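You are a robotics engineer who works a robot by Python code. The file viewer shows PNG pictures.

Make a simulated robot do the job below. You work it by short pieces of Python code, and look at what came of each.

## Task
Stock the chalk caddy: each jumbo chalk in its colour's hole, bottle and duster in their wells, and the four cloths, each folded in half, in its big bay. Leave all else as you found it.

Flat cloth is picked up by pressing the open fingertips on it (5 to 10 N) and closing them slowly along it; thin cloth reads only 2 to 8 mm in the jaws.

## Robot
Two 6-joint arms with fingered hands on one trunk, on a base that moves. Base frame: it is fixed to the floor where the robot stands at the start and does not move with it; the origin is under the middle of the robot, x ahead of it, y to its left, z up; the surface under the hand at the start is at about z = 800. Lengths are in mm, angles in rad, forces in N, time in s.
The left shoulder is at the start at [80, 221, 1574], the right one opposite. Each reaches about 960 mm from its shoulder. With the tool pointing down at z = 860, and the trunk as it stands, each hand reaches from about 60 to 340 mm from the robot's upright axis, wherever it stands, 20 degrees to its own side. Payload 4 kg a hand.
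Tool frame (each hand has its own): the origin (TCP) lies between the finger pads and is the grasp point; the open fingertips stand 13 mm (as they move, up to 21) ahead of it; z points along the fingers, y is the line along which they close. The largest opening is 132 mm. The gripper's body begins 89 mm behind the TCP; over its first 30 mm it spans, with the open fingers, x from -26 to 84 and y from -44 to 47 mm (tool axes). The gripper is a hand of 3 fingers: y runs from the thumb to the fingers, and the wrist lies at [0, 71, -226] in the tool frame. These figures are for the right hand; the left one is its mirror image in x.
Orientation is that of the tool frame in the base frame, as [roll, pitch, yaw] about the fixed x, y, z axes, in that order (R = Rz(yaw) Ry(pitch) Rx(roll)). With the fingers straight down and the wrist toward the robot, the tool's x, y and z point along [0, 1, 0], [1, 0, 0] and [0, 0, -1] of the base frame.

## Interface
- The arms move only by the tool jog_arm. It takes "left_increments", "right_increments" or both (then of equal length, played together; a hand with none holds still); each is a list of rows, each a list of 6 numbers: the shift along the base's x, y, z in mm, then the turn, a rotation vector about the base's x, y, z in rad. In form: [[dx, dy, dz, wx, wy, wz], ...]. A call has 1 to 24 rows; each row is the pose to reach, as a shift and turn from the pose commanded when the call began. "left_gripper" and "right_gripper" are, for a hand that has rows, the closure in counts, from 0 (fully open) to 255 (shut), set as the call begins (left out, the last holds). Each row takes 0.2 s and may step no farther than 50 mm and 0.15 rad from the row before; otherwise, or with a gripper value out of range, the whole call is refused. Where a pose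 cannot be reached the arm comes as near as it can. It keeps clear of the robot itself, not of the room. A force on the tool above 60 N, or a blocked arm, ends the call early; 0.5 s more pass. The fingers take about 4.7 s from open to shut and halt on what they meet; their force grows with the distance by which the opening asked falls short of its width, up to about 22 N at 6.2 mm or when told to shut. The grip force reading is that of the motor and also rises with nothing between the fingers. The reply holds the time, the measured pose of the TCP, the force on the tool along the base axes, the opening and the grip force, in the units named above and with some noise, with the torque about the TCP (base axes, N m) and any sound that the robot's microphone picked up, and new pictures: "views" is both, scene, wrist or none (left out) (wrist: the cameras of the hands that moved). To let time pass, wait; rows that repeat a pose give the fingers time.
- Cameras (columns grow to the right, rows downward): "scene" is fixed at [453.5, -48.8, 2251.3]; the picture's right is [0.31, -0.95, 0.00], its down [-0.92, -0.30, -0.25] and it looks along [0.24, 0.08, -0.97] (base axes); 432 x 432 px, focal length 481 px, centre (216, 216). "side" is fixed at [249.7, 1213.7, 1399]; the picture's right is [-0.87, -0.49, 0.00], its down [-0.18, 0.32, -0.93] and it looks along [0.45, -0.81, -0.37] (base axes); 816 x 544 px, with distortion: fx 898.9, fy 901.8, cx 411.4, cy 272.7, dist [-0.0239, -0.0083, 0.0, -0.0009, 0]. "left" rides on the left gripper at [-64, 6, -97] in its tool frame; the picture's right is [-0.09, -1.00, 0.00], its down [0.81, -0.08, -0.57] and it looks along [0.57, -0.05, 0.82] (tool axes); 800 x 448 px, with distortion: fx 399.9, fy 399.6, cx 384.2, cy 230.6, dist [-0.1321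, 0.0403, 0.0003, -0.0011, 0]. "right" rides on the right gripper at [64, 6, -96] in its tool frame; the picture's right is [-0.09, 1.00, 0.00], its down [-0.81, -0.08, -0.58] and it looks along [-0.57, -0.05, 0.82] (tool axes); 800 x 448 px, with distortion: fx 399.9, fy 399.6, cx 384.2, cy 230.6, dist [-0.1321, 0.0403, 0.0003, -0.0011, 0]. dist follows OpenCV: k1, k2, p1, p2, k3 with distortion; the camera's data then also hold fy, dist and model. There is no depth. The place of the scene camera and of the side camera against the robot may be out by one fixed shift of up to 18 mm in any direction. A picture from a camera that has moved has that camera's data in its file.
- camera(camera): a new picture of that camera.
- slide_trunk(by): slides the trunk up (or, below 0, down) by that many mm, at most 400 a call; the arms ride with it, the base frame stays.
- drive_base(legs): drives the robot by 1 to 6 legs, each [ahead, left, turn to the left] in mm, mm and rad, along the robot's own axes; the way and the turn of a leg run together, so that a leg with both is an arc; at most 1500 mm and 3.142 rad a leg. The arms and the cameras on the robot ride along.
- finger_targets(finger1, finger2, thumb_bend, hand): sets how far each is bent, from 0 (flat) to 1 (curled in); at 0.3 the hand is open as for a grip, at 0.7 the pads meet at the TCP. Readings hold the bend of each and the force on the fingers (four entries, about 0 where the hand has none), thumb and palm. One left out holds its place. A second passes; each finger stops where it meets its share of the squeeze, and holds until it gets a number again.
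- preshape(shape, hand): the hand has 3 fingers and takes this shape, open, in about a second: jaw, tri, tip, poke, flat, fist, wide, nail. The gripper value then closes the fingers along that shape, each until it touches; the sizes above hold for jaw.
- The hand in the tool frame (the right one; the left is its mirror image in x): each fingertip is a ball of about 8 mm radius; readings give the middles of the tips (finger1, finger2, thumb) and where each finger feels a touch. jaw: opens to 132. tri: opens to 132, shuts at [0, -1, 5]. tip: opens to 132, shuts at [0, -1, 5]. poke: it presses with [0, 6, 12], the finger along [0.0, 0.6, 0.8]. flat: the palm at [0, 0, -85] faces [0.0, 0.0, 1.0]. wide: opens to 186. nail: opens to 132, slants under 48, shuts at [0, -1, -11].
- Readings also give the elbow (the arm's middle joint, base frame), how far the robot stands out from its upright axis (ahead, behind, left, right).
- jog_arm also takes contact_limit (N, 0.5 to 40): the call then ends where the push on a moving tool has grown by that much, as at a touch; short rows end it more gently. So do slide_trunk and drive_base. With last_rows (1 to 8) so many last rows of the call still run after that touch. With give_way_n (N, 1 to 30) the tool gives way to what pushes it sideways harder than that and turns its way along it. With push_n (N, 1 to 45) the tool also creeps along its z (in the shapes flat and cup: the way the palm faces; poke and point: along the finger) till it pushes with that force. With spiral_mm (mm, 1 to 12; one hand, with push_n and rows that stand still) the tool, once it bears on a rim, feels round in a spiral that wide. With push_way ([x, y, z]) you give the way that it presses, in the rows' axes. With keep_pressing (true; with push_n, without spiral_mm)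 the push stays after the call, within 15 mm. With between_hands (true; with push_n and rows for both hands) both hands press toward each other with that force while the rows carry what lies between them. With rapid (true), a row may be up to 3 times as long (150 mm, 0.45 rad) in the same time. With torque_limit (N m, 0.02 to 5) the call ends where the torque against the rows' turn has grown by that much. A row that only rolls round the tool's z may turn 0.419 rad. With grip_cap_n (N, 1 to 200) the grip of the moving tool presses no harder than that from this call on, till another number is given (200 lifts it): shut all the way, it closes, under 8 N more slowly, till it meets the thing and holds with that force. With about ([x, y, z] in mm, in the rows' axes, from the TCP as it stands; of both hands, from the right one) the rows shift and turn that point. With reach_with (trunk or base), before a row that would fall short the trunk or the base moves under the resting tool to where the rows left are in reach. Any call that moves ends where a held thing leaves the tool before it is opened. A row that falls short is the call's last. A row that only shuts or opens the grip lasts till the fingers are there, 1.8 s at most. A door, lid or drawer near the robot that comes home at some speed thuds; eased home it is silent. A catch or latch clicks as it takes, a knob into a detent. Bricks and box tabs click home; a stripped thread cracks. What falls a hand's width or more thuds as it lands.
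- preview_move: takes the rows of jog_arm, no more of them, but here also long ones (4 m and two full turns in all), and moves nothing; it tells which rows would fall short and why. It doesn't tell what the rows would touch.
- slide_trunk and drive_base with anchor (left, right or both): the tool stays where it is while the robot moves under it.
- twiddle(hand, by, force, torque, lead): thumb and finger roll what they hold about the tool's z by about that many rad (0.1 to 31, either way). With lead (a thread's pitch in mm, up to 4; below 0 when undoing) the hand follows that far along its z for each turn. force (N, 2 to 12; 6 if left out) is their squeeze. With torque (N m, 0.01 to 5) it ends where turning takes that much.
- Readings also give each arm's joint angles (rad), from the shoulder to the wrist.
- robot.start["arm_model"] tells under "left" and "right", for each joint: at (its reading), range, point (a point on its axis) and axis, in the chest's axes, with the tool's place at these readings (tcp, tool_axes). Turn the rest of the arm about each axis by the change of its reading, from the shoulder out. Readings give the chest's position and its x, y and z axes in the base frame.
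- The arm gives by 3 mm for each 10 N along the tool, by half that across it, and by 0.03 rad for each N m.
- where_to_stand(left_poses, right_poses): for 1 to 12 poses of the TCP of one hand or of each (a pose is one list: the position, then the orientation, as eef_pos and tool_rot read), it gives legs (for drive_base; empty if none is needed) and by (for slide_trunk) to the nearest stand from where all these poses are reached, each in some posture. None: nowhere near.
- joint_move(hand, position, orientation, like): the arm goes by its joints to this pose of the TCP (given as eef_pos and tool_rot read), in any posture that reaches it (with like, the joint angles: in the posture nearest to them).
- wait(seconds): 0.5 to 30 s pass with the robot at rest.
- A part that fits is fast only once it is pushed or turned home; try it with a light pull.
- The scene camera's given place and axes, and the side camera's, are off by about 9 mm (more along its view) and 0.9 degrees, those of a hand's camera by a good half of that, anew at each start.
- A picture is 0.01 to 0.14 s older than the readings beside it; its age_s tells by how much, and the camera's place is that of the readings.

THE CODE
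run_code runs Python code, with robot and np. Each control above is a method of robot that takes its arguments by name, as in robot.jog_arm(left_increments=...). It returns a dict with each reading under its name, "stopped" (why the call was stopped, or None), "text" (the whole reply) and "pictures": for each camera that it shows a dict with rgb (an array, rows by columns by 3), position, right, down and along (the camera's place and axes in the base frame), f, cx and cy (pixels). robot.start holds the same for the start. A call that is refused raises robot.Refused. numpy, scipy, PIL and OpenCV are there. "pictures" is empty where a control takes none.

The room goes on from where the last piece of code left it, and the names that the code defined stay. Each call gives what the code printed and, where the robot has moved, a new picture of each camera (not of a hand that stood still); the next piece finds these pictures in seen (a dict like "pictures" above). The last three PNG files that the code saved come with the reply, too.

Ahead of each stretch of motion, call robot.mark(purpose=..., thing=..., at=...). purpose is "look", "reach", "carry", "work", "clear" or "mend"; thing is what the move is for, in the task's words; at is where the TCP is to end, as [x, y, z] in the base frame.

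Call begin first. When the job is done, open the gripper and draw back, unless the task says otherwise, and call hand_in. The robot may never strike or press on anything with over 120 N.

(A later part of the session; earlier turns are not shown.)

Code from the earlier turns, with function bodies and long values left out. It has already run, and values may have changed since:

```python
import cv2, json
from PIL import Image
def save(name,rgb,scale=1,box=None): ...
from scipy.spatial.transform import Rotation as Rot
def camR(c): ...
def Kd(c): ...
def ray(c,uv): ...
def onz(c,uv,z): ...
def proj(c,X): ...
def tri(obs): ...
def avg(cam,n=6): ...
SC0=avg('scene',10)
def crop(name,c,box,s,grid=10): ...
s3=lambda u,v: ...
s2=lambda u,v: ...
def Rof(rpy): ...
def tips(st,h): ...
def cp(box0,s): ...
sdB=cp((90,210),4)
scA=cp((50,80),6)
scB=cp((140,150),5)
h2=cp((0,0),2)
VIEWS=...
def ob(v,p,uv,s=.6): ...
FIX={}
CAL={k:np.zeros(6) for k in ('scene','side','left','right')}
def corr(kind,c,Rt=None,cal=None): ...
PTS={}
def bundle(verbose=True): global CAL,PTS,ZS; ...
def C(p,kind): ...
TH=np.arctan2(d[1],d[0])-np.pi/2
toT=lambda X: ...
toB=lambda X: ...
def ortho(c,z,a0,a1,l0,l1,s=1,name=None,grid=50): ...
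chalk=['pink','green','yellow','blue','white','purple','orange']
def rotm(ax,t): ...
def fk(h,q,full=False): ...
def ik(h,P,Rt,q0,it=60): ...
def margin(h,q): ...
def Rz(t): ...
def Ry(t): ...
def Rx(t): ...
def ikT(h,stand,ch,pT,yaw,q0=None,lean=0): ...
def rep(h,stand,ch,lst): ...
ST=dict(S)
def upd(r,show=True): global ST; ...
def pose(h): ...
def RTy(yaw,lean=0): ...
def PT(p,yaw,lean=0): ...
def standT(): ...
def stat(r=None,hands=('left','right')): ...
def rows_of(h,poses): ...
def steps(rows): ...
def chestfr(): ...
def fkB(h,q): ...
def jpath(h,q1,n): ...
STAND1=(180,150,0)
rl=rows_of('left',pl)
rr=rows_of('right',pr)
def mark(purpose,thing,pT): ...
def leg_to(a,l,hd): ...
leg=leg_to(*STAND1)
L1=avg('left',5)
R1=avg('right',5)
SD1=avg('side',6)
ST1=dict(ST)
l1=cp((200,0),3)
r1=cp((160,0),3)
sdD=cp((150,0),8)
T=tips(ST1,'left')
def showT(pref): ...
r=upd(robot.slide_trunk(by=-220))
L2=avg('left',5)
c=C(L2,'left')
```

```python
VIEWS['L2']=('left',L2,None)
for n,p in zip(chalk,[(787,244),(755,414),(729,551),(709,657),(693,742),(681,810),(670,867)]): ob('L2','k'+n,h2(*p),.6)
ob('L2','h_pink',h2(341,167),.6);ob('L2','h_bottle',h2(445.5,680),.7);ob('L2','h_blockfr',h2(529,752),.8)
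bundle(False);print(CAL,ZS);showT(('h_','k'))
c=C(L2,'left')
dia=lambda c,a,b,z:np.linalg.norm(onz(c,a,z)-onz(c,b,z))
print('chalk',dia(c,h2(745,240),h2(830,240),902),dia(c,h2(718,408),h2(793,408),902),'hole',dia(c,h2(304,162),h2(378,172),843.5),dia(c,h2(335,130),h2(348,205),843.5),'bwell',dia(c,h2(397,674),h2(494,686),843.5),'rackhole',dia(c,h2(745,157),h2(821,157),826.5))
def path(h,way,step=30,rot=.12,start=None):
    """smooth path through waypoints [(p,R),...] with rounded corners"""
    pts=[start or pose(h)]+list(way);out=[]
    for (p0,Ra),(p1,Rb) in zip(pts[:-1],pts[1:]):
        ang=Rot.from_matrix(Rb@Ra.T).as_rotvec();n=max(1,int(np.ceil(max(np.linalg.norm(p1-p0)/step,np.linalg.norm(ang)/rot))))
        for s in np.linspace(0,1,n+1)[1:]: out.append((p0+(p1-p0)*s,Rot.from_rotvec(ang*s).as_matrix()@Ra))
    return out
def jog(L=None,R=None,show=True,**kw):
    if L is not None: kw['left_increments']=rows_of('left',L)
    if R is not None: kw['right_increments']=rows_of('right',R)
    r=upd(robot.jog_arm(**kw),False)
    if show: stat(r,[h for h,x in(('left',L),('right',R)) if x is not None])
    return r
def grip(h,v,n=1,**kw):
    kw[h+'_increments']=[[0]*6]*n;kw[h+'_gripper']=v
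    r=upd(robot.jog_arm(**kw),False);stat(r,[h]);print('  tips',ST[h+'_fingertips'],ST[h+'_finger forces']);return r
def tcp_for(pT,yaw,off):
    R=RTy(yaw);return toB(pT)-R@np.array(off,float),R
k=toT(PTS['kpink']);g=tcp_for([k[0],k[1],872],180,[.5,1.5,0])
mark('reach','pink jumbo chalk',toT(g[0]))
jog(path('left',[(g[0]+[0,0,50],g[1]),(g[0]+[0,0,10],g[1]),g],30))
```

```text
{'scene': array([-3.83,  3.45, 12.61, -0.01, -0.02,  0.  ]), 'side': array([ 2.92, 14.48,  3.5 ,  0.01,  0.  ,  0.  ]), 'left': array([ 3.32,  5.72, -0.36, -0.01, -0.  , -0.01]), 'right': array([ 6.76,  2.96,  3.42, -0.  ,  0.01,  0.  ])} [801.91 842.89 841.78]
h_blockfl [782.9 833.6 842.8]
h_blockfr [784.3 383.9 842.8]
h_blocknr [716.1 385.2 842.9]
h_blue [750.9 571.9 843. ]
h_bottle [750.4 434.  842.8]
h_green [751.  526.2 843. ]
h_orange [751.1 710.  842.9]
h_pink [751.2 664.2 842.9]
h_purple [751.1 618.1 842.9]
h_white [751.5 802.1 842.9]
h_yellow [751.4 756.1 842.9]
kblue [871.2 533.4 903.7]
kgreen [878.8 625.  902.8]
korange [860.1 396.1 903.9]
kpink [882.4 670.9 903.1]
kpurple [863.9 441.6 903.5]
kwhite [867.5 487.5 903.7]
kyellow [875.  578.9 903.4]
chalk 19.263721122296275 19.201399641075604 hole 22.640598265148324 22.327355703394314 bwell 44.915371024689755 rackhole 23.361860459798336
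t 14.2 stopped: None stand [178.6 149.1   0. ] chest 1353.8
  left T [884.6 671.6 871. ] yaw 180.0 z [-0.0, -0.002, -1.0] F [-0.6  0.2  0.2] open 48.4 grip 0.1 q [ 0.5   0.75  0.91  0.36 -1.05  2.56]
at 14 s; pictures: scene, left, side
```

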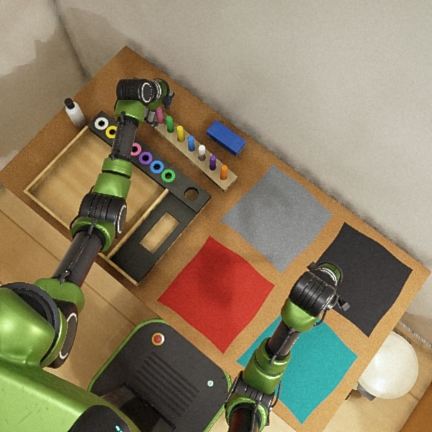

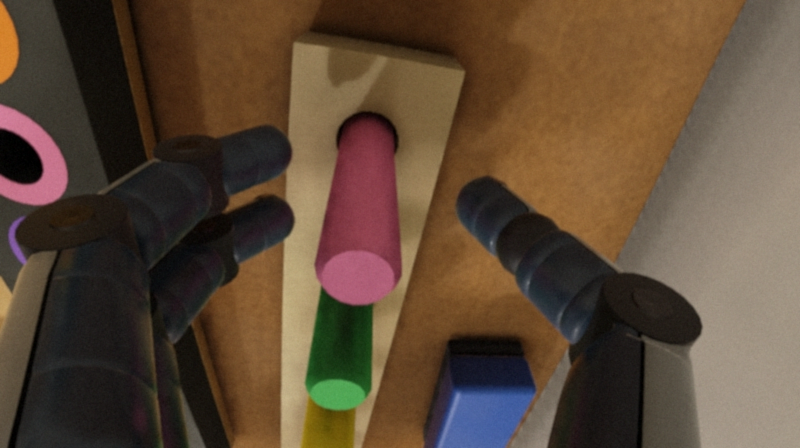

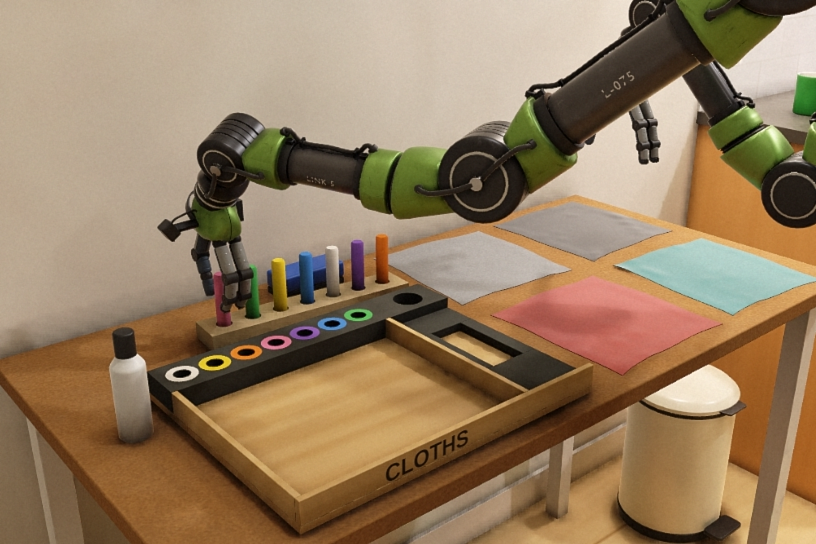

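```python
L3=avg('left',4);c=C(L3,'left');VIEWS['L3']=('left',L3,None);ST3=dict(ST)
print(proj(c,PTS['kpink']),proj(c,PTS['kgreen']))
crop('a.png',L3,(250,80,500,448),3,20)
mark('reach','pink jumbo chalk',toT(g[0]))
r=grip('left',255,grip_cap_n=10);print(r['text'])
L4=avg('left',4);crop('b.png',L4,(250,80,500,448),3,20)
```

```text
[[354.81 275.38]] [[335.71 389.56]]
t 16.4 stopped: None stand [178.6 149.1   0. ] chest 1353.8
  left T [884.9 672.  871.3] yaw 180.0 z [-0.0, -0.003, -1.0] F [-0.9  0.4  0.3] open 10.4 grip 10.2 q [ 0.5   0.75  0.91  0.36 -1.05  2.56]
  tips [[-11.0, 12.7, 4.8], [11.5, 13.7, 6.2], [0.3, -14.0, 3.7]] [4.7, 5.2, 0.1, 0.0, 9.5, 0.1]
time_s: 16.4
left_eef_pos: [1065.7, 314.5, 871.3]
left_tool_rot: [-3.142, -0.003, -1.934]
left_force: [-0.7, 0.7, 0.3]
left_mean force: [-0.71, 0.48, 0.57]
left_ft_torque: [-0.09, -0.07, 0.01]
left_opening: 10.4
left_grip_force: 10.2
left_shape: jaw
left_bend: [0.67, 0.67, 0.66]
left_finger forces: [4.7, 5.2, 0.1, 0.0, 9.5, 0.1]
left_fingertips: [[-11.0, 12.7, 4.8], [11.5, 13.7, 6.2], [0.3, -14.0, 3.7]]
left_touch: [[-8.0, 9.7, 4.9], [7.5, 9.4, 4.9], [0.3, -6.4, 4.1]]
left_joint angles: [0.496, 0.752, 0.0, 0.909, 0.365, -1.054, 2.562]
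left_elbow: [655.0, 294.0, 1106.0]
right_eef_pos: [669.6, -252.3, 1013.5]
right_tool_rot: [3.133, -0.004, -2.11]
right_force: [0.1, -0.3, -0.2]
right_mean force: [0.14, -0.24, -0.17]
right_ft_torque: [0.06, 0.01, 0.02]
right_opening: 131.9
right_grip_force: 0.1
right_shape: jaw
right_bend: [0.3, 0.3, 0.3]
right_finger forces: [0.0, 0.1, 0.0, 0.1, 0.0, 0.0]
right_fingertips: [[11.6, 73.9, 4.9], [-11.7, 74.1, 5.2], [-0.6, -75.2, 4.2]]
right_joint angles: [-0.213, 0.288, 0.0, 2.149, -0.253, -1.777, -2.889]
right_elbow: [359.0, -179.0, 1005.0]
left joints allow a turn about the tool's z of: [0.698, -0.349]
trunk travel left (down, up): [-606.0, 234.0]
robot x, y, heading: [219.9, 76.1, -0.362]
stands out: [760.0, 290.0, 610.0, 300.0]
chest position: [225.6, 76.7, 1353.8]
chest axes: [[0.9357, -0.3529, -0.003], [0.3529, 0.9357, -0.0011], [0.0032, -0.0001, 1.0]]
at 16 s; pictures: scene, left, side, a.png, b.png
```

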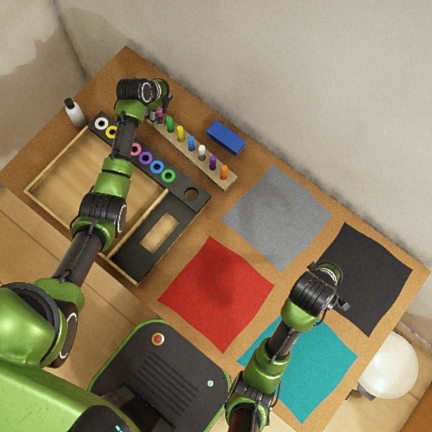

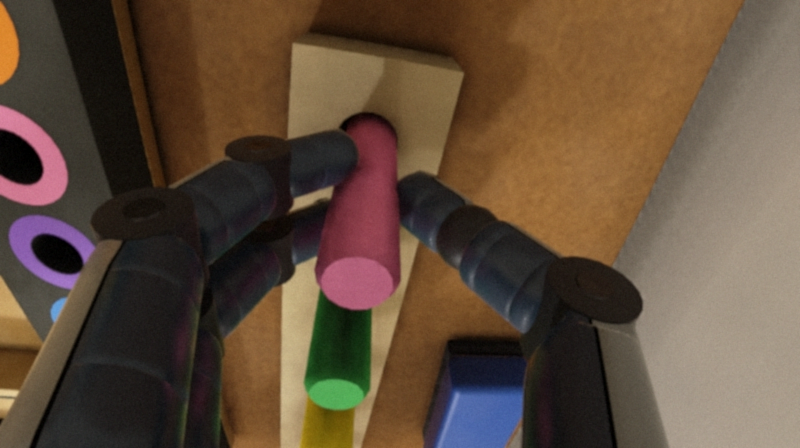

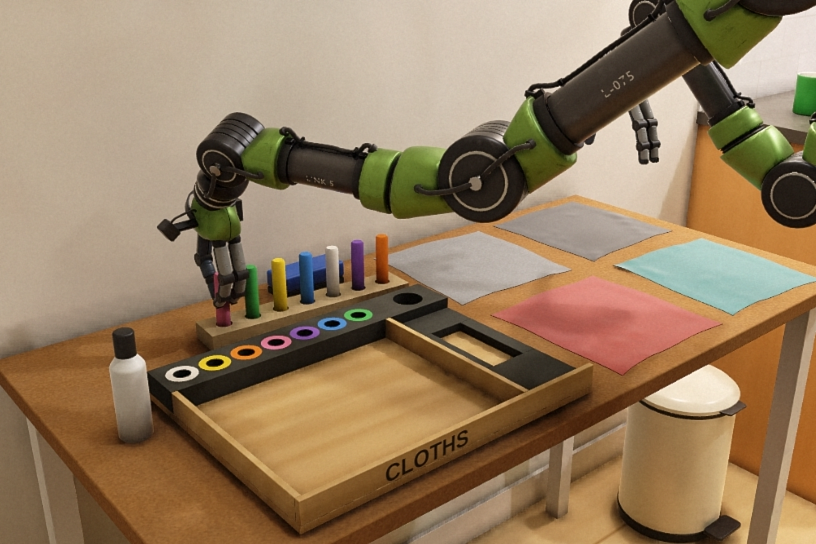

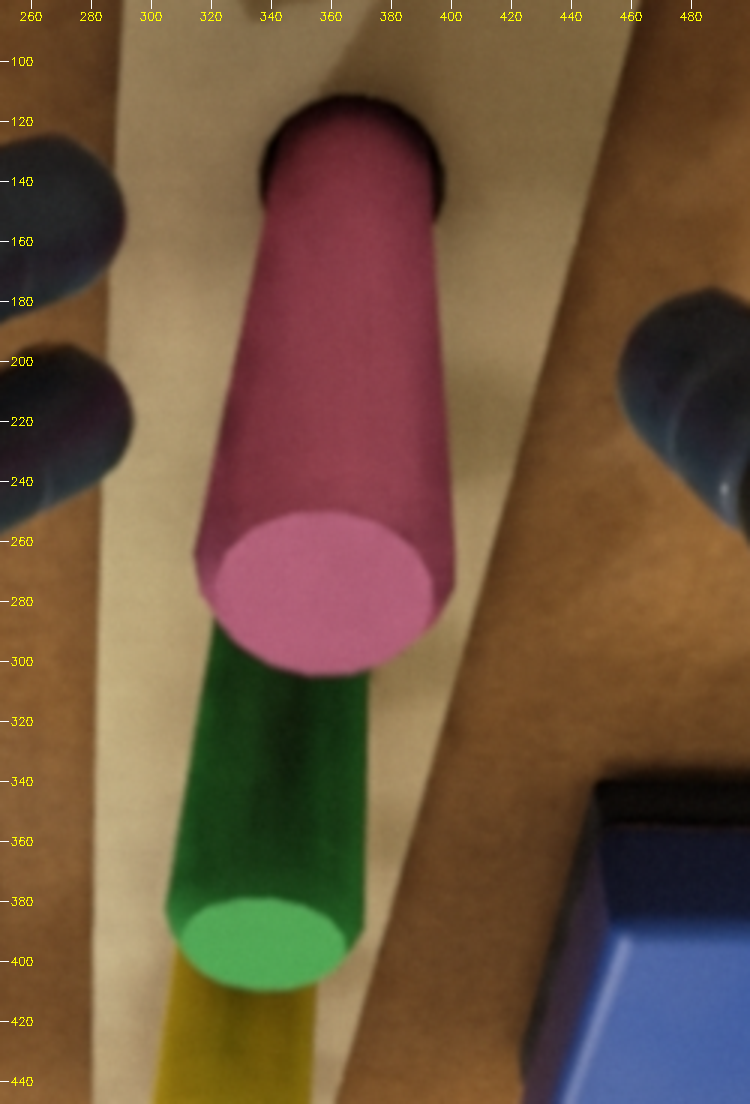

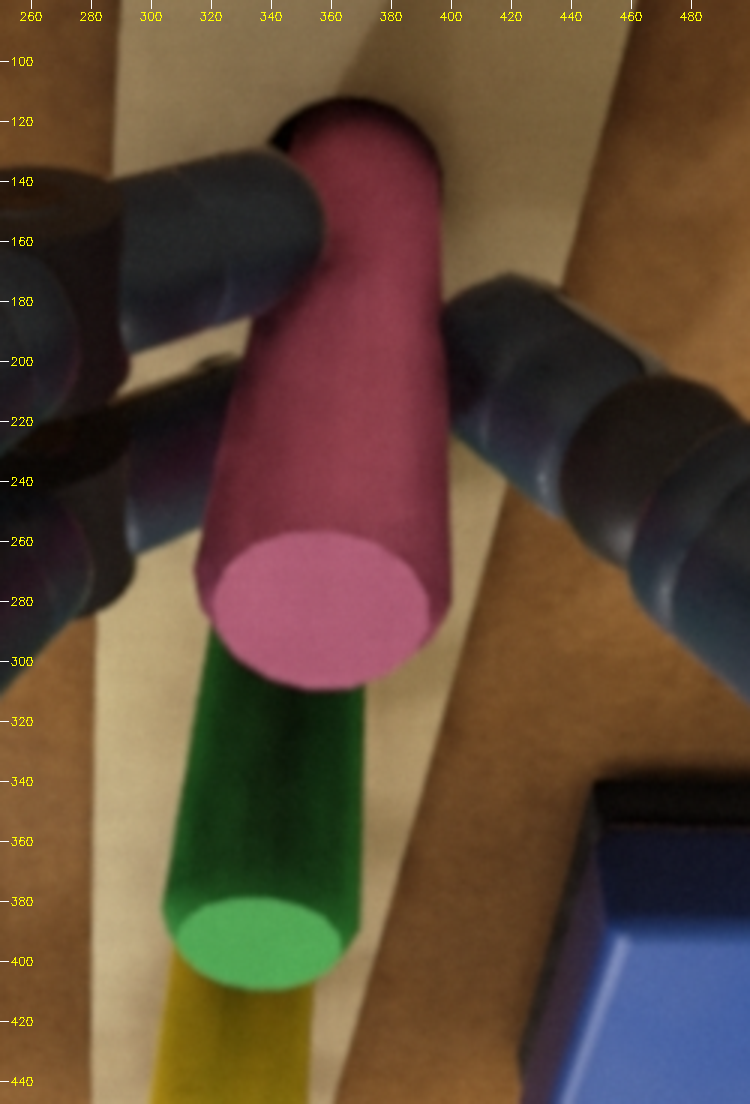

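```python
l3=cp((250,80),3)
ob('L3','kpink',l3(324.5,594),.8);ob('L3','kgreen',l3(264,944),.8)
bundle(False);print(CAL['left'],ZS);showT(('h_','k'))
def smooth(h,way,step=30,rot=.12,r=25,start=None,ease=True):
    """way: [(p,R)] or [(p,R,radius)]; corners are rounded, the end is eased"""
    pts=[tuple(start or pose(h))]+[tuple(w) for w in way];R0_=pts[0][1]
    V=[];prev=np.zeros(3)
    for w in pts: V.append(np.concatenate([w[0],Rot.from_matrix(w[1]@R0_.T).as_rotvec()*step/rot]))
    V=np.array(V);D=[V[0]]
    for i in range(1,len(V)-1):
        rr=pts[i][2] if len(pts[i])>2 else r
        a=V[i-1]-V[i];b=V[i+1]-V[i];na=np.linalg.norm(a);nb=np.linalg.norm(b)
        A=V[i]+a/na*min(rr,na*(.5 if i>1 else 1));B=V[i]+b/nb*min(rr,nb*(.5 if i<len(V)-2 else 1))
        for t in np.linspace(0,1,12): D.append((1-t)**2*A+2*t*(1-t)*V[i]+t*t*B)
    D.append(V[-1]);D=np.array(D)
    s=np.concatenate([[0],np.cumsum(np.maximum(np.linalg.norm(np.diff(D[:,:3],axis=0),axis=1),np.linalg.norm(np.diff(D[:,3:],axis=0),axis=1))+1e-9)])
    n=int(np.ceil(s[-1]/step))+(1 if ease else 0);n=max(n,1)
    w=np.ones(n)
    if ease and n>2: w[0]=w[-1]=.5
    u=np.cumsum(w)/w.sum()*s[-1]
    X=np.array([np.interp(u,s,D[:,k]) for k in range(6)]).T
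    return [(x[:3],Rot.from_rotvec(x[3:]*rot/step).as_matrix()@R0_) for x in X]
OFF=np.array([.3,1.8,0])
p,R=pose('left');hT=toT(PTS['h_pink']);hov=tcp_for([hT[0],hT[1],921],180,OFF)
mark('carry','pink jumbo chalk',toT(hov[0]))
jog(smooth('left',[(p+[0,0,68],R,28),(hov[0]+[0,0,18],hov[1],16),hov],24))
L5=avg('left',4);SD5=avg('side',6)
crop('a.png',L5,(280,20,480,330),4,20);crop('b.png',SD5,(235,230,325,370),8,10)
```

```text
[ 2.89  5.63 -0.07 -0.   -0.01 -0.01] [801.89 842.98 841.68]
h_blockfl [783.3 833.5 842.9]
h_blockfr [784.3 384.  842.9]
h_blocknr [716.1 385.2 843. ]
h_blue [751.1 571.9 843.1]
h_bottle [750.4 434.1 842.9]
h_green [751.1 526.2 843.1]
h_orange [751.3 710.  843. ]
h_pink [751.5 664.2 843. ]
h_purple [751.3 618.  843. ]
h_white [751.8 802.1 843. ]
h_yellow [751.7 756.1 843. ]
kblue [871.1 533.5 903.8]
kgreen [878.8 625.2 904. ]
korange [860.  396.2 904. ]
kpink [882.6 670.8 903.5]
kpurple [863.8 441.7 903.6]
kwhite [867.4 487.6 903.8]
kyellow [874.9 579.  903.5]
t 18.9 stopped: None stand [178.6 149.1   0. ] chest 1353.8
  left T [753.1 664.1 921. ] yaw 180.0 z [-0.0, -0.002, -1.0] F [-0.5  0.4 -0.3] open 10.7 grip 10.0 q [ 0.61  0.43  1.61  0.38 -1.44  2.6 ]
at 19 s; pictures: scene, left, side, a.png, b.png
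```

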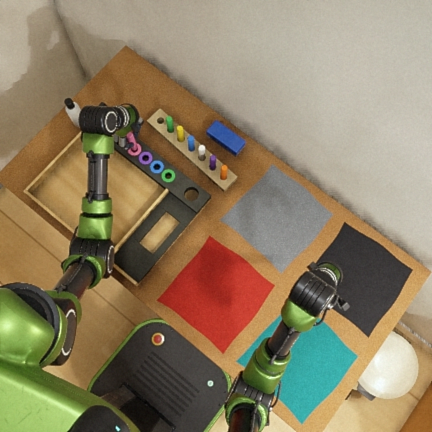

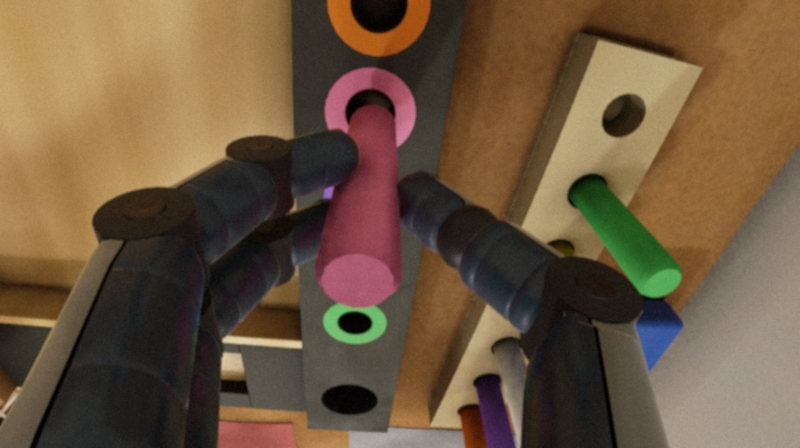

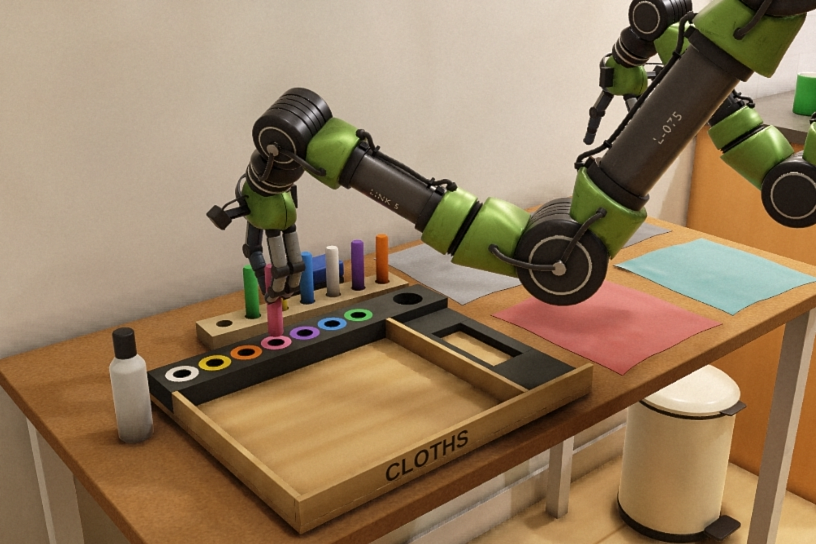

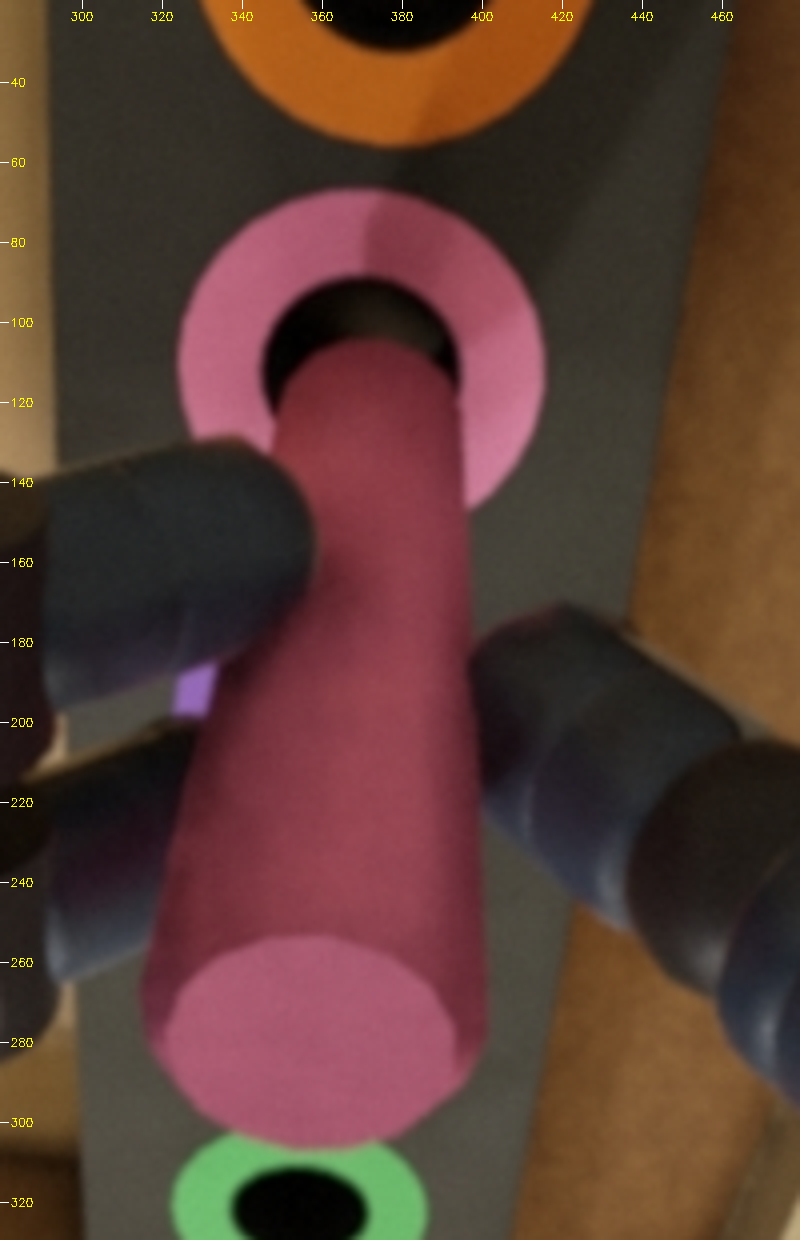

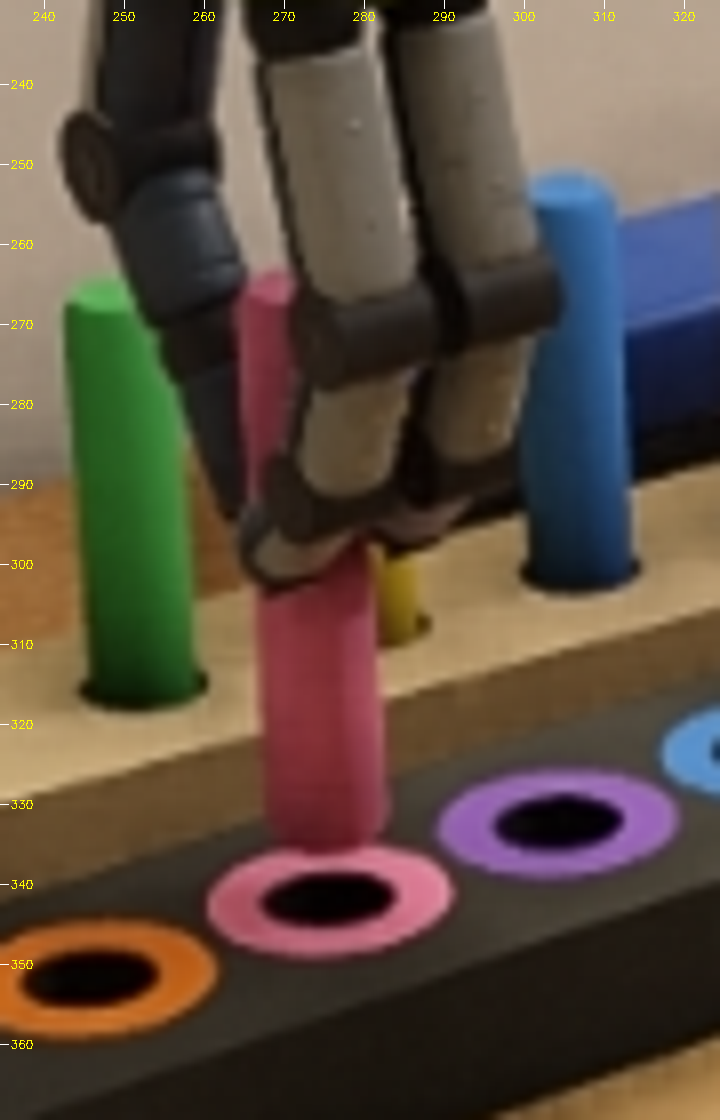

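```python
c=C(L5,'left');sd=C(SD5,'side')
Xb,e=tri([(c,(371.5,125.5)),(sd,(275.2,331))]);Xh,e2=tri([(c,(369.8,112)),(sd,(275.6,341.8))])
print(toT(Xb),e,toT(Xh),e2,toT(onz(c,(369.8,112),843)))
p,R=pose('left');print('foot in tool',R.T@(Xb-p),'top',R.T@(onz(c,(357,280),p[2]+32.3)-p))
VIEWS['L5']=('left',L5,None);ob('L5','h_pink',(369.8,111.8),.7);ob('L5','h_green',(354.3,321.7),.7)
```

```text
[752.53 663.18 858.32] [array([-0.3,  0.6]), array([-0.2,  0.1])] [751.49 664.02 842.96] [array([-0.1,  0.2]), array([-0.1,  0. ])] [751.53 664.14 843.  ]
foot in tool [ 0.83  0.58 62.68] top [  1.84   2.09 -32.3 ]
at 19 s; pictures: none, as the robot has not moved
```

```python
p,R=pose('left');dT=toB([-1.0,.8,0])
mark('carry','pink jumbo chalk',toT(p+dT+[0,0,-47]))
r=jog([(p+dT+[0,0,-z],R) for z in (7,15,25,35,42,46,49,52)],contact_limit=4)
print(ST['left_fingertips'],ST['left_finger forces'])
```

```text
t 21.6 stopped: stopped in row 8 (left hand): the force on the tool changed by as much as was asked; the commanded pose now lies on the row's line, as far along as the tool got stand [178.6 149.1   0. ] chest 1353.8
  left T [752.6 665.1 879.5] yaw 180.0 z [-0.0, -0.002, -1.0] F [-0.9  0.2  0.9] open 10.7 grip 10.0 q [ 0.61  0.39  1.54  0.39 -1.34  2.56]
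[[-11.0, 12.7, 4.8], [13.0, 13.0, 5.3], [0.3, -14.0, 3.7]] [5.3, 5.9, 0.0, 0.0, 10.0, 0.0]
at 22 s; pictures: scene, left, side
```

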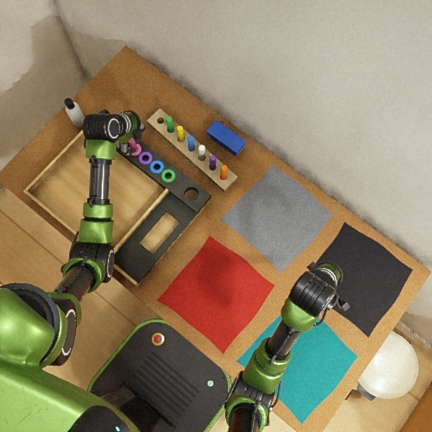

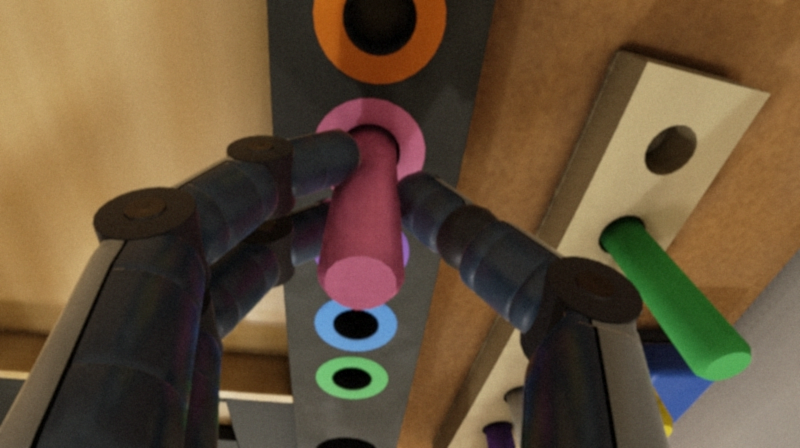

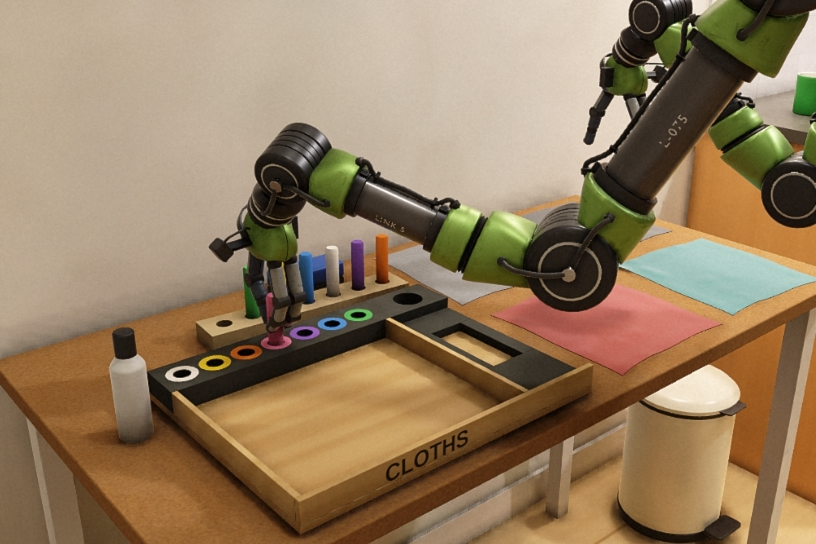

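```python
def to_chalk(name,yaw=180,zt=958):
    k=toT(PTS['k'+name]);g=tcp_for([k[0],k[1],872],yaw,[.8,1.6,0]);p,R=pose('left')
    mark('reach',name+' jumbo chalk',toT(g[0]))
    up=np.array([p[0],p[1],zt]);ov=np.array([g[0][0],g[0][1],zt-4])
    return jog(smooth('left',[(up,R,26),(ov,g[1],28),g],30))
def release(thing,v=165,h='left'):
    mark('clear',thing,toT(pose(h)[0]));return grip(h,v)
release('pink jumbo chalk')
to_chalk('green')
Lc=avg('left',3);SDc=avg('side',5);c=C(Lc,'left');print(proj(c,PTS['kgreen']))
crop('a.png',SDc,(160,220,420,390),5,10)
```

```text
t 22.9 stopped: None stand [178.6 149.1   0. ] chest 1353.8
  left T [752.5 665.2 879. ] yaw 180.0 z [-0.0, -0.002, -1.0] F [-1.   0.4  0. ] open 46.1 grip 0.1 q [ 0.61  0.39  1.54  0.39 -1.34  2.56]
  tips [[-11.8, 32.5, 5.7], [12.0, 31.8, 5.1], [-0.1, -32.5, 3.8]] [0.0, 0.0, 0.0, 0.0, 0.0, 0.0]
t 25.7 stopped: None stand [178.6 149.1   0. ] chest 1353.8
  left T [880.  625.9 872.3] yaw 180.0 z [-0.0, 0.003, -1.0] F [-1.1 -0.1  0.4] open 46.1 grip 0.1 q [ 0.43  0.66  1.08  0.3  -1.1   2.66]
[[361.41 274.41]]
at 26 s; pictures: scene, left, side, a.png
```

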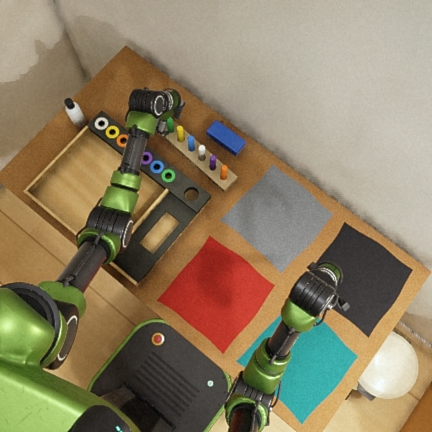

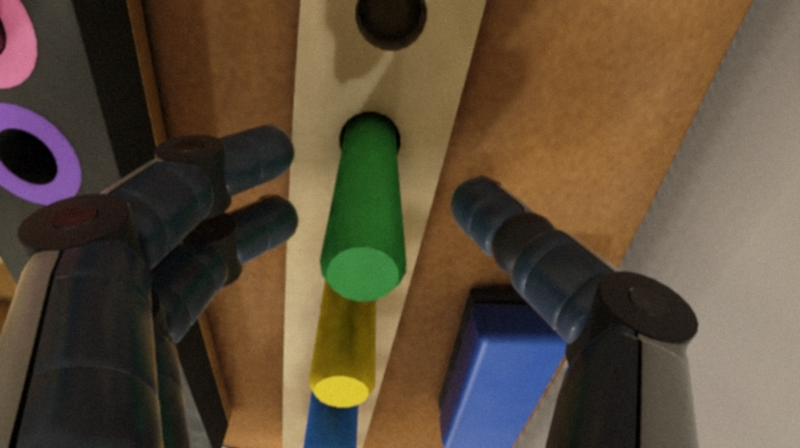

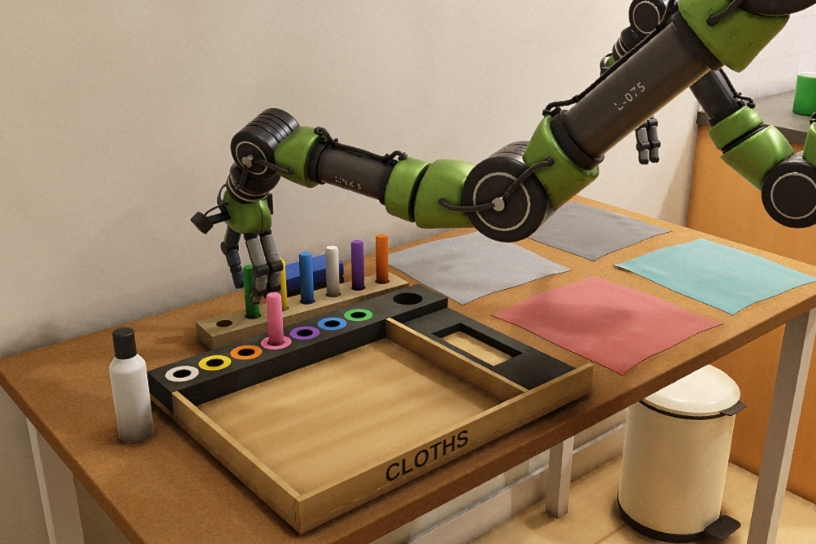

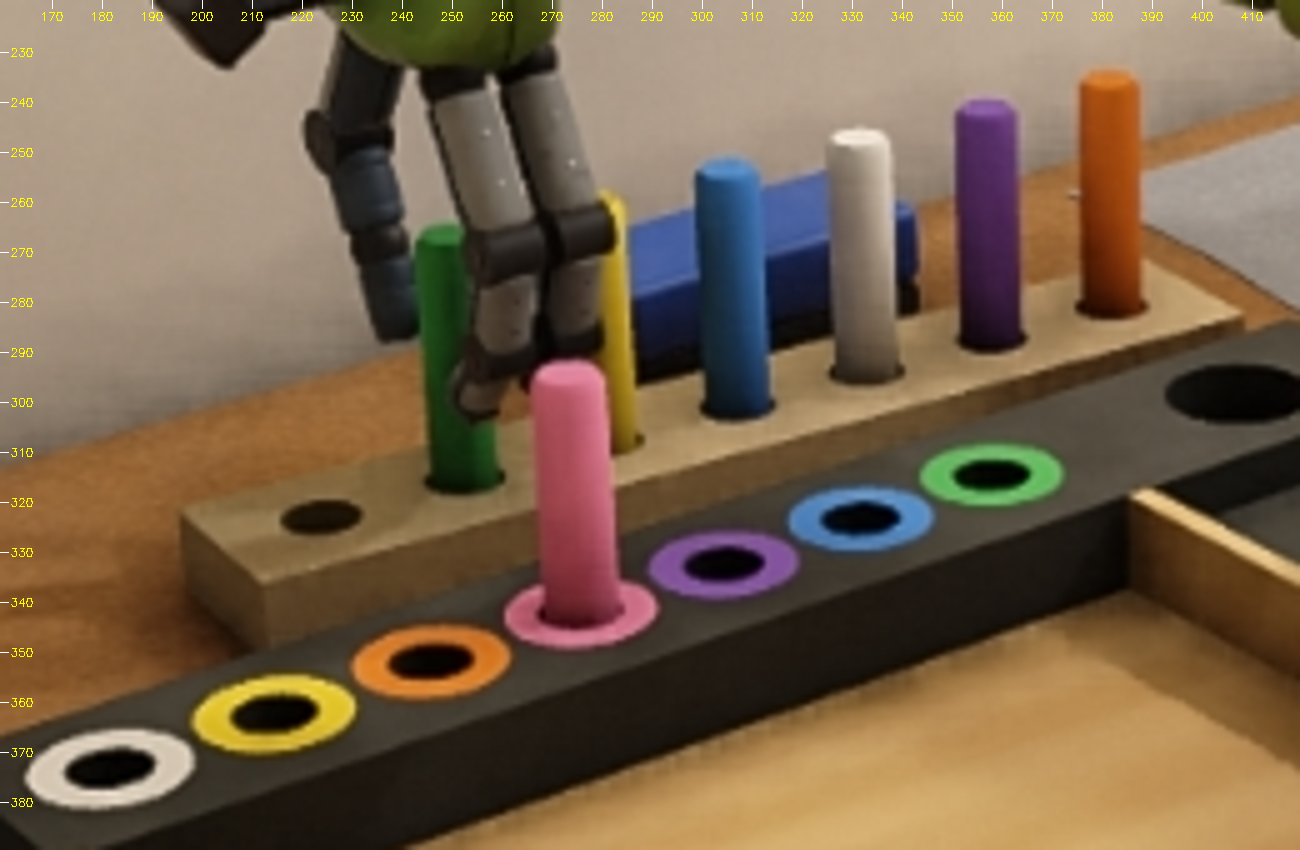

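```python
print('pink top',toT(tri([(C(SDc,'side'),(273.4,293.9)),(C(SC0,'scene'),proj(C(SC0,'scene'),PTS['h_pink']+[0,0,68])[0])])[0]))
STANDING={n:toT(PTS['k'+n])[:2] for n in chalk};STANDING['pink']=toT(PTS['h_pink'])[:2]
OFF=np.array([.8,.9,0])
def carry_chalk(name,yaw=180):
    p,R=pose('left');hT=toT(PTS['h_'+name]);hov=tcp_for([hT[0],hT[1],921],yaw,OFF)
    A=toT(p)[:2];B=hT[:2];u=(B-A)/np.linalg.norm(B-A)
    cl=min(np.linalg.norm(v-(A+u*np.clip((v-A)@u,0,np.linalg.norm(B-A)))) for n,v in STANDING.items() if n!=name)
    way=[(p+[0,0,72],R,28)]
    if cl<36:
        way+=[(toB([822,A[1]+np.sign(B[1]-A[1])*6,946]),R,60),(toB([806,B[1]-np.sign(B[1]-A[1])*6,945]),hov[1],60)]
    way+=[(hov[0]+[0,0,20],hov[1],16),hov]
    ps=smooth('left',way,27)
    dense=np.vstack([np.linspace(toT(a[0]),toT(b[0]),8) for a,b in zip([(p,R)]+ps[:-1],ps)])
    print('straight clearance',round(cl),'path',min(np.linalg.norm(dense[:,:2]-v,axis=1).min() for n,v in STANDING.items() if n!=name).round(),len(ps))
    mark('carry',name+' jumbo chalk',toT(hov[0]));r=jog(ps)
    STANDING[name]=B
    global Lh,SDh
    Lh=avg('left',4);SDh=avg('side',6);c=C(Lh,'left');sd=C(SDh,'side');p,R=pose('left')
    H=PTS['h_'+name];foot=np.array([H[0],H[1],p[2]-62.7]);t=np.linspace(0,2*np.pi,60);ring=np.stack([np.cos(t),np.sin(t),0*t],1)
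    def pan(img,cam,box,s):
        im=np.array(Image.fromarray(np.clip(img['rgb'],0,255).astype(np.uint8)).crop(box).resize(((box[2]-box[0])*s,(box[3]-box[1])*s),Image.BICUBIC))
        for X,col in ((H+ring*11.25,(0,255,255)),(foot+ring*9.6,(255,255,255))):
            for q in (proj(cam,X)-box[:2]+.5)*s: cv2.circle(im,(int(q[0]),int(q[1])),1,col,-1)
        return im
    u,v=proj(sd,H)[0].astype(int)
    Image.fromarray(np.hstack([pan(Lh,c,(320,60,420,160),6),pan(SDh,sd,(u-20,v-35,u+20,v+15),12)])).save('a.png')
    print('px per mm hand cam: a',proj(c,foot+toB([1,0,0]))[0]-proj(c,foot)[0],'l',proj(c,foot+toB([0,1,0]))[0]-proj(c,foot)[0])
def grip_chalk(name):
    mark('reach',name+' jumbo chalk',toT(pose('left')[0]));r=grip('left',255,grip_cap_n=10)
    assert 7<ST['left_opening']<15 and ST['left_grip_force']>7
grip_chalk('green');carry_chalk('green')
```

```text
pink top [750.88 663.24 913.18]
t 27.6 stopped: None stand [178.6 149.1   0. ] chest 1353.8
  left T [880.5 626.2 871.8] yaw 180.0 z [0.002, 0.003, -1.0] F [-1.2  0.1  0.2] open 11.6 grip 10.1 q [ 0.43  0.66  1.08  0.3  -1.1   2.66]
  tips [[-12.1, 11.5, 5.3], [12.3, 14.1, 4.5], [-0.6, -14.8, 2.7]] [4.6, 4.9, 0.0, 0.0, 9.2, 0.1]
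straight clearance 34 path 46.0 11
t 30.3 stopped: None stand [178.6 149.1   0. ] chest 1353.8
  left T [752.2 526.2 921.7] yaw -179.9 z [-0.004, -0.0, -1.0] F [-0.3  0.3 -0.2] open 12.2 grip 7.4 q [ 0.35  0.27  1.85  0.22 -1.46  2.84]
px per mm hand cam: a [2.37 0.2 ] l [ 0.17 -2.27]
at 30 s; pictures: scene, left, side, a.png
```

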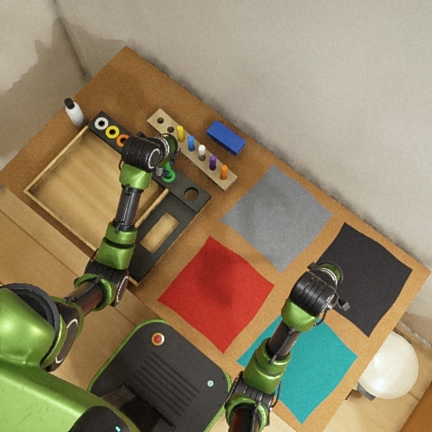

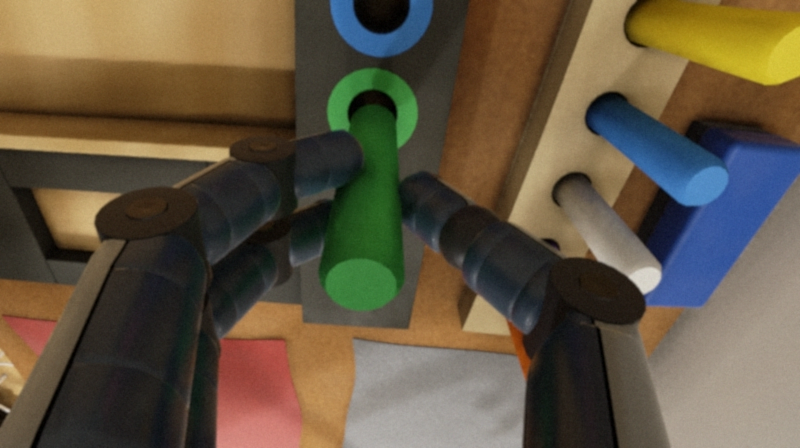

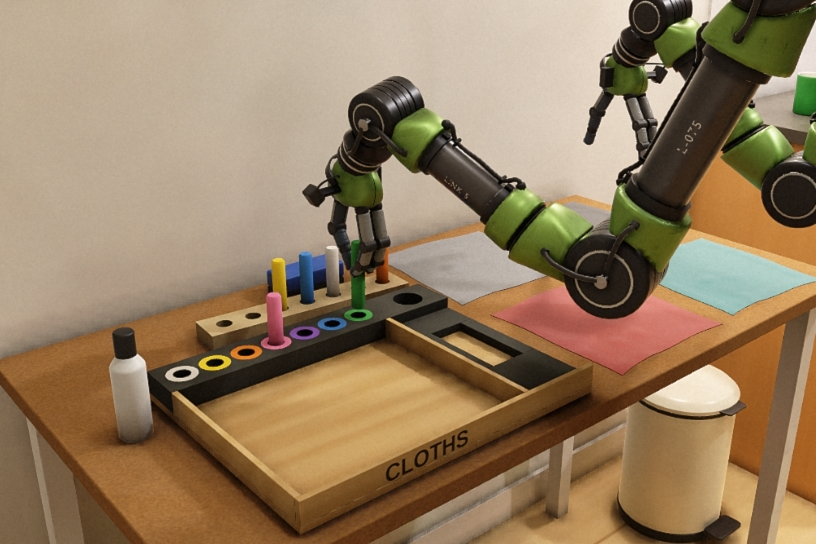

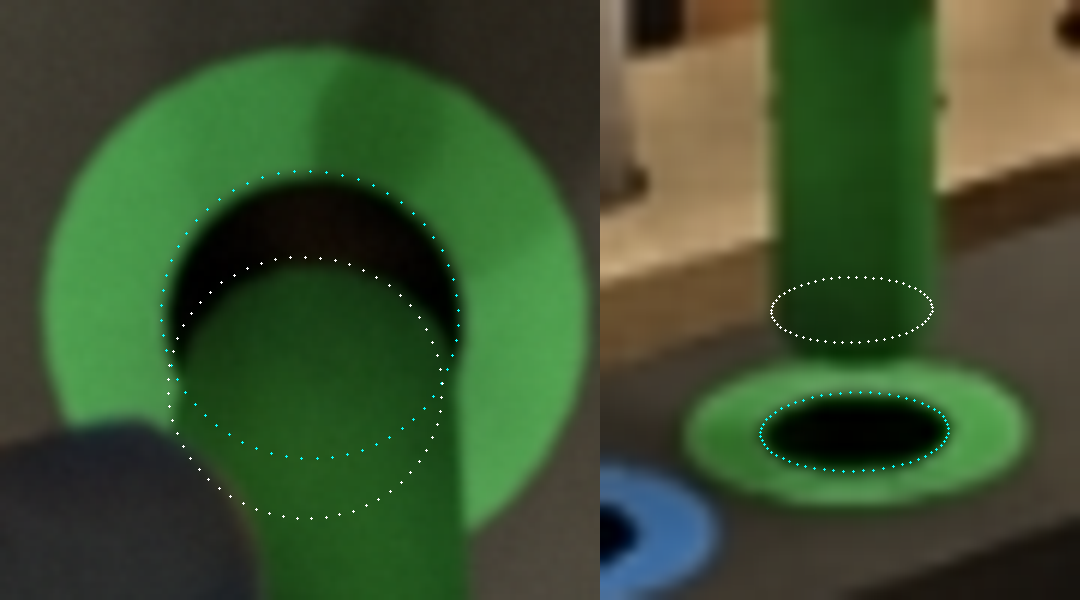

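```python
def insert(name,d):
    p,R=pose('left');dT=toB([d[0],d[1],0]);z0=p[2]
    mark('carry',name+' jumbo chalk',toT(np.array([p[0],p[1],880])+dT))
    r=jog([(np.array([p[0],p[1],z])+dT,R) for z in (z0-7,z0-15,z0-25,886,882,880,878.5,877)],contact_limit=4)
    assert ST['left_eef_pos'][2]<883,'not home'
    release(name+' jumbo chalk')
insert('green',(-.4,.8))
to_chalk('yellow');grip_chalk('yellow');carry_chalk('yellow')
```

```text
t 33.3 stopped: stopped in row 8 (left hand): the force on the tool changed by as much as was asked; the commanded pose now lies on the row's line, as far along as the tool got stand [178.6 149.1   0. ] chest 1353.8
  left T [752.  527.  880.1] yaw -179.9 z [-0.004, 0.002, -1.0] F [-0.6  1.   1.8] open 11.6 grip 9.0 q [ 0.35  0.23  1.78  0.23 -1.35  2.81]
t 34.7 stopped: None stand [178.6 149.1   0. ] chest 1353.8
  left T [751.8 526.7 879.7] yaw -179.9 z [-0.004, -0.0, -1.0] F [-0.4  0.2  0.5] open 46.1 grip 0.1 q [ 0.35  0.23  1.78  0.23 -1.35  2.81]
  tips [[-12.7, 30.1, 5.8], [12.2, 30.7, 5.3], [0.4, -32.2, 4.0]] [0.0, 0.0, 0.0, 0.0, 0.1, 0.0]
t 37.4 stopped: None stand [178.6 149.1   0. ] chest 1353.8
  left T [875.8 580.1 871.2] yaw -179.9 z [-0.006, -0.0, -1.0] F [-0.3  0.7 -0.2] open 46.1 grip 0.0 q [ 0.36  0.59  1.2   0.26 -1.14  2.75]
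t 39.5 stopped: None stand [178.6 149.1   0. ] chest 1353.8
  left T [875.9 580.2 871.6] yaw -179.9 z [-0.004, -0.0, -1.0] F [-0.5  0.7 -0.3] open 10.4 grip 7.3 q [ 0.36  0.59  1.2   0.26 -1.14  2.75]
  tips [[-11.8, 12.0, 6.3], [11.9, 12.9, 5.5], [0.6, -15.9, 4.6]] [4.3, 3.3, 0.0, 0.0, 6.9, 0.1]
straight clearance 47 path 47.0 12
t 42.4 stopped: None stand [178.6 149.1   0. ] chest 1353.8
  left T [752.9 757.5 920.7] yaw 180.0 z [0.006, 0.003, -1.0] F [0.1 0.4 0.2] open 11.0 grip 6.7 q [ 0.74  0.57  1.37  0.46 -1.4   2.44]
px per mm hand cam: a [2.37 0.18] l [ 0.16 -2.26]
at 42 s; pictures: scene, left, side, a.png
```

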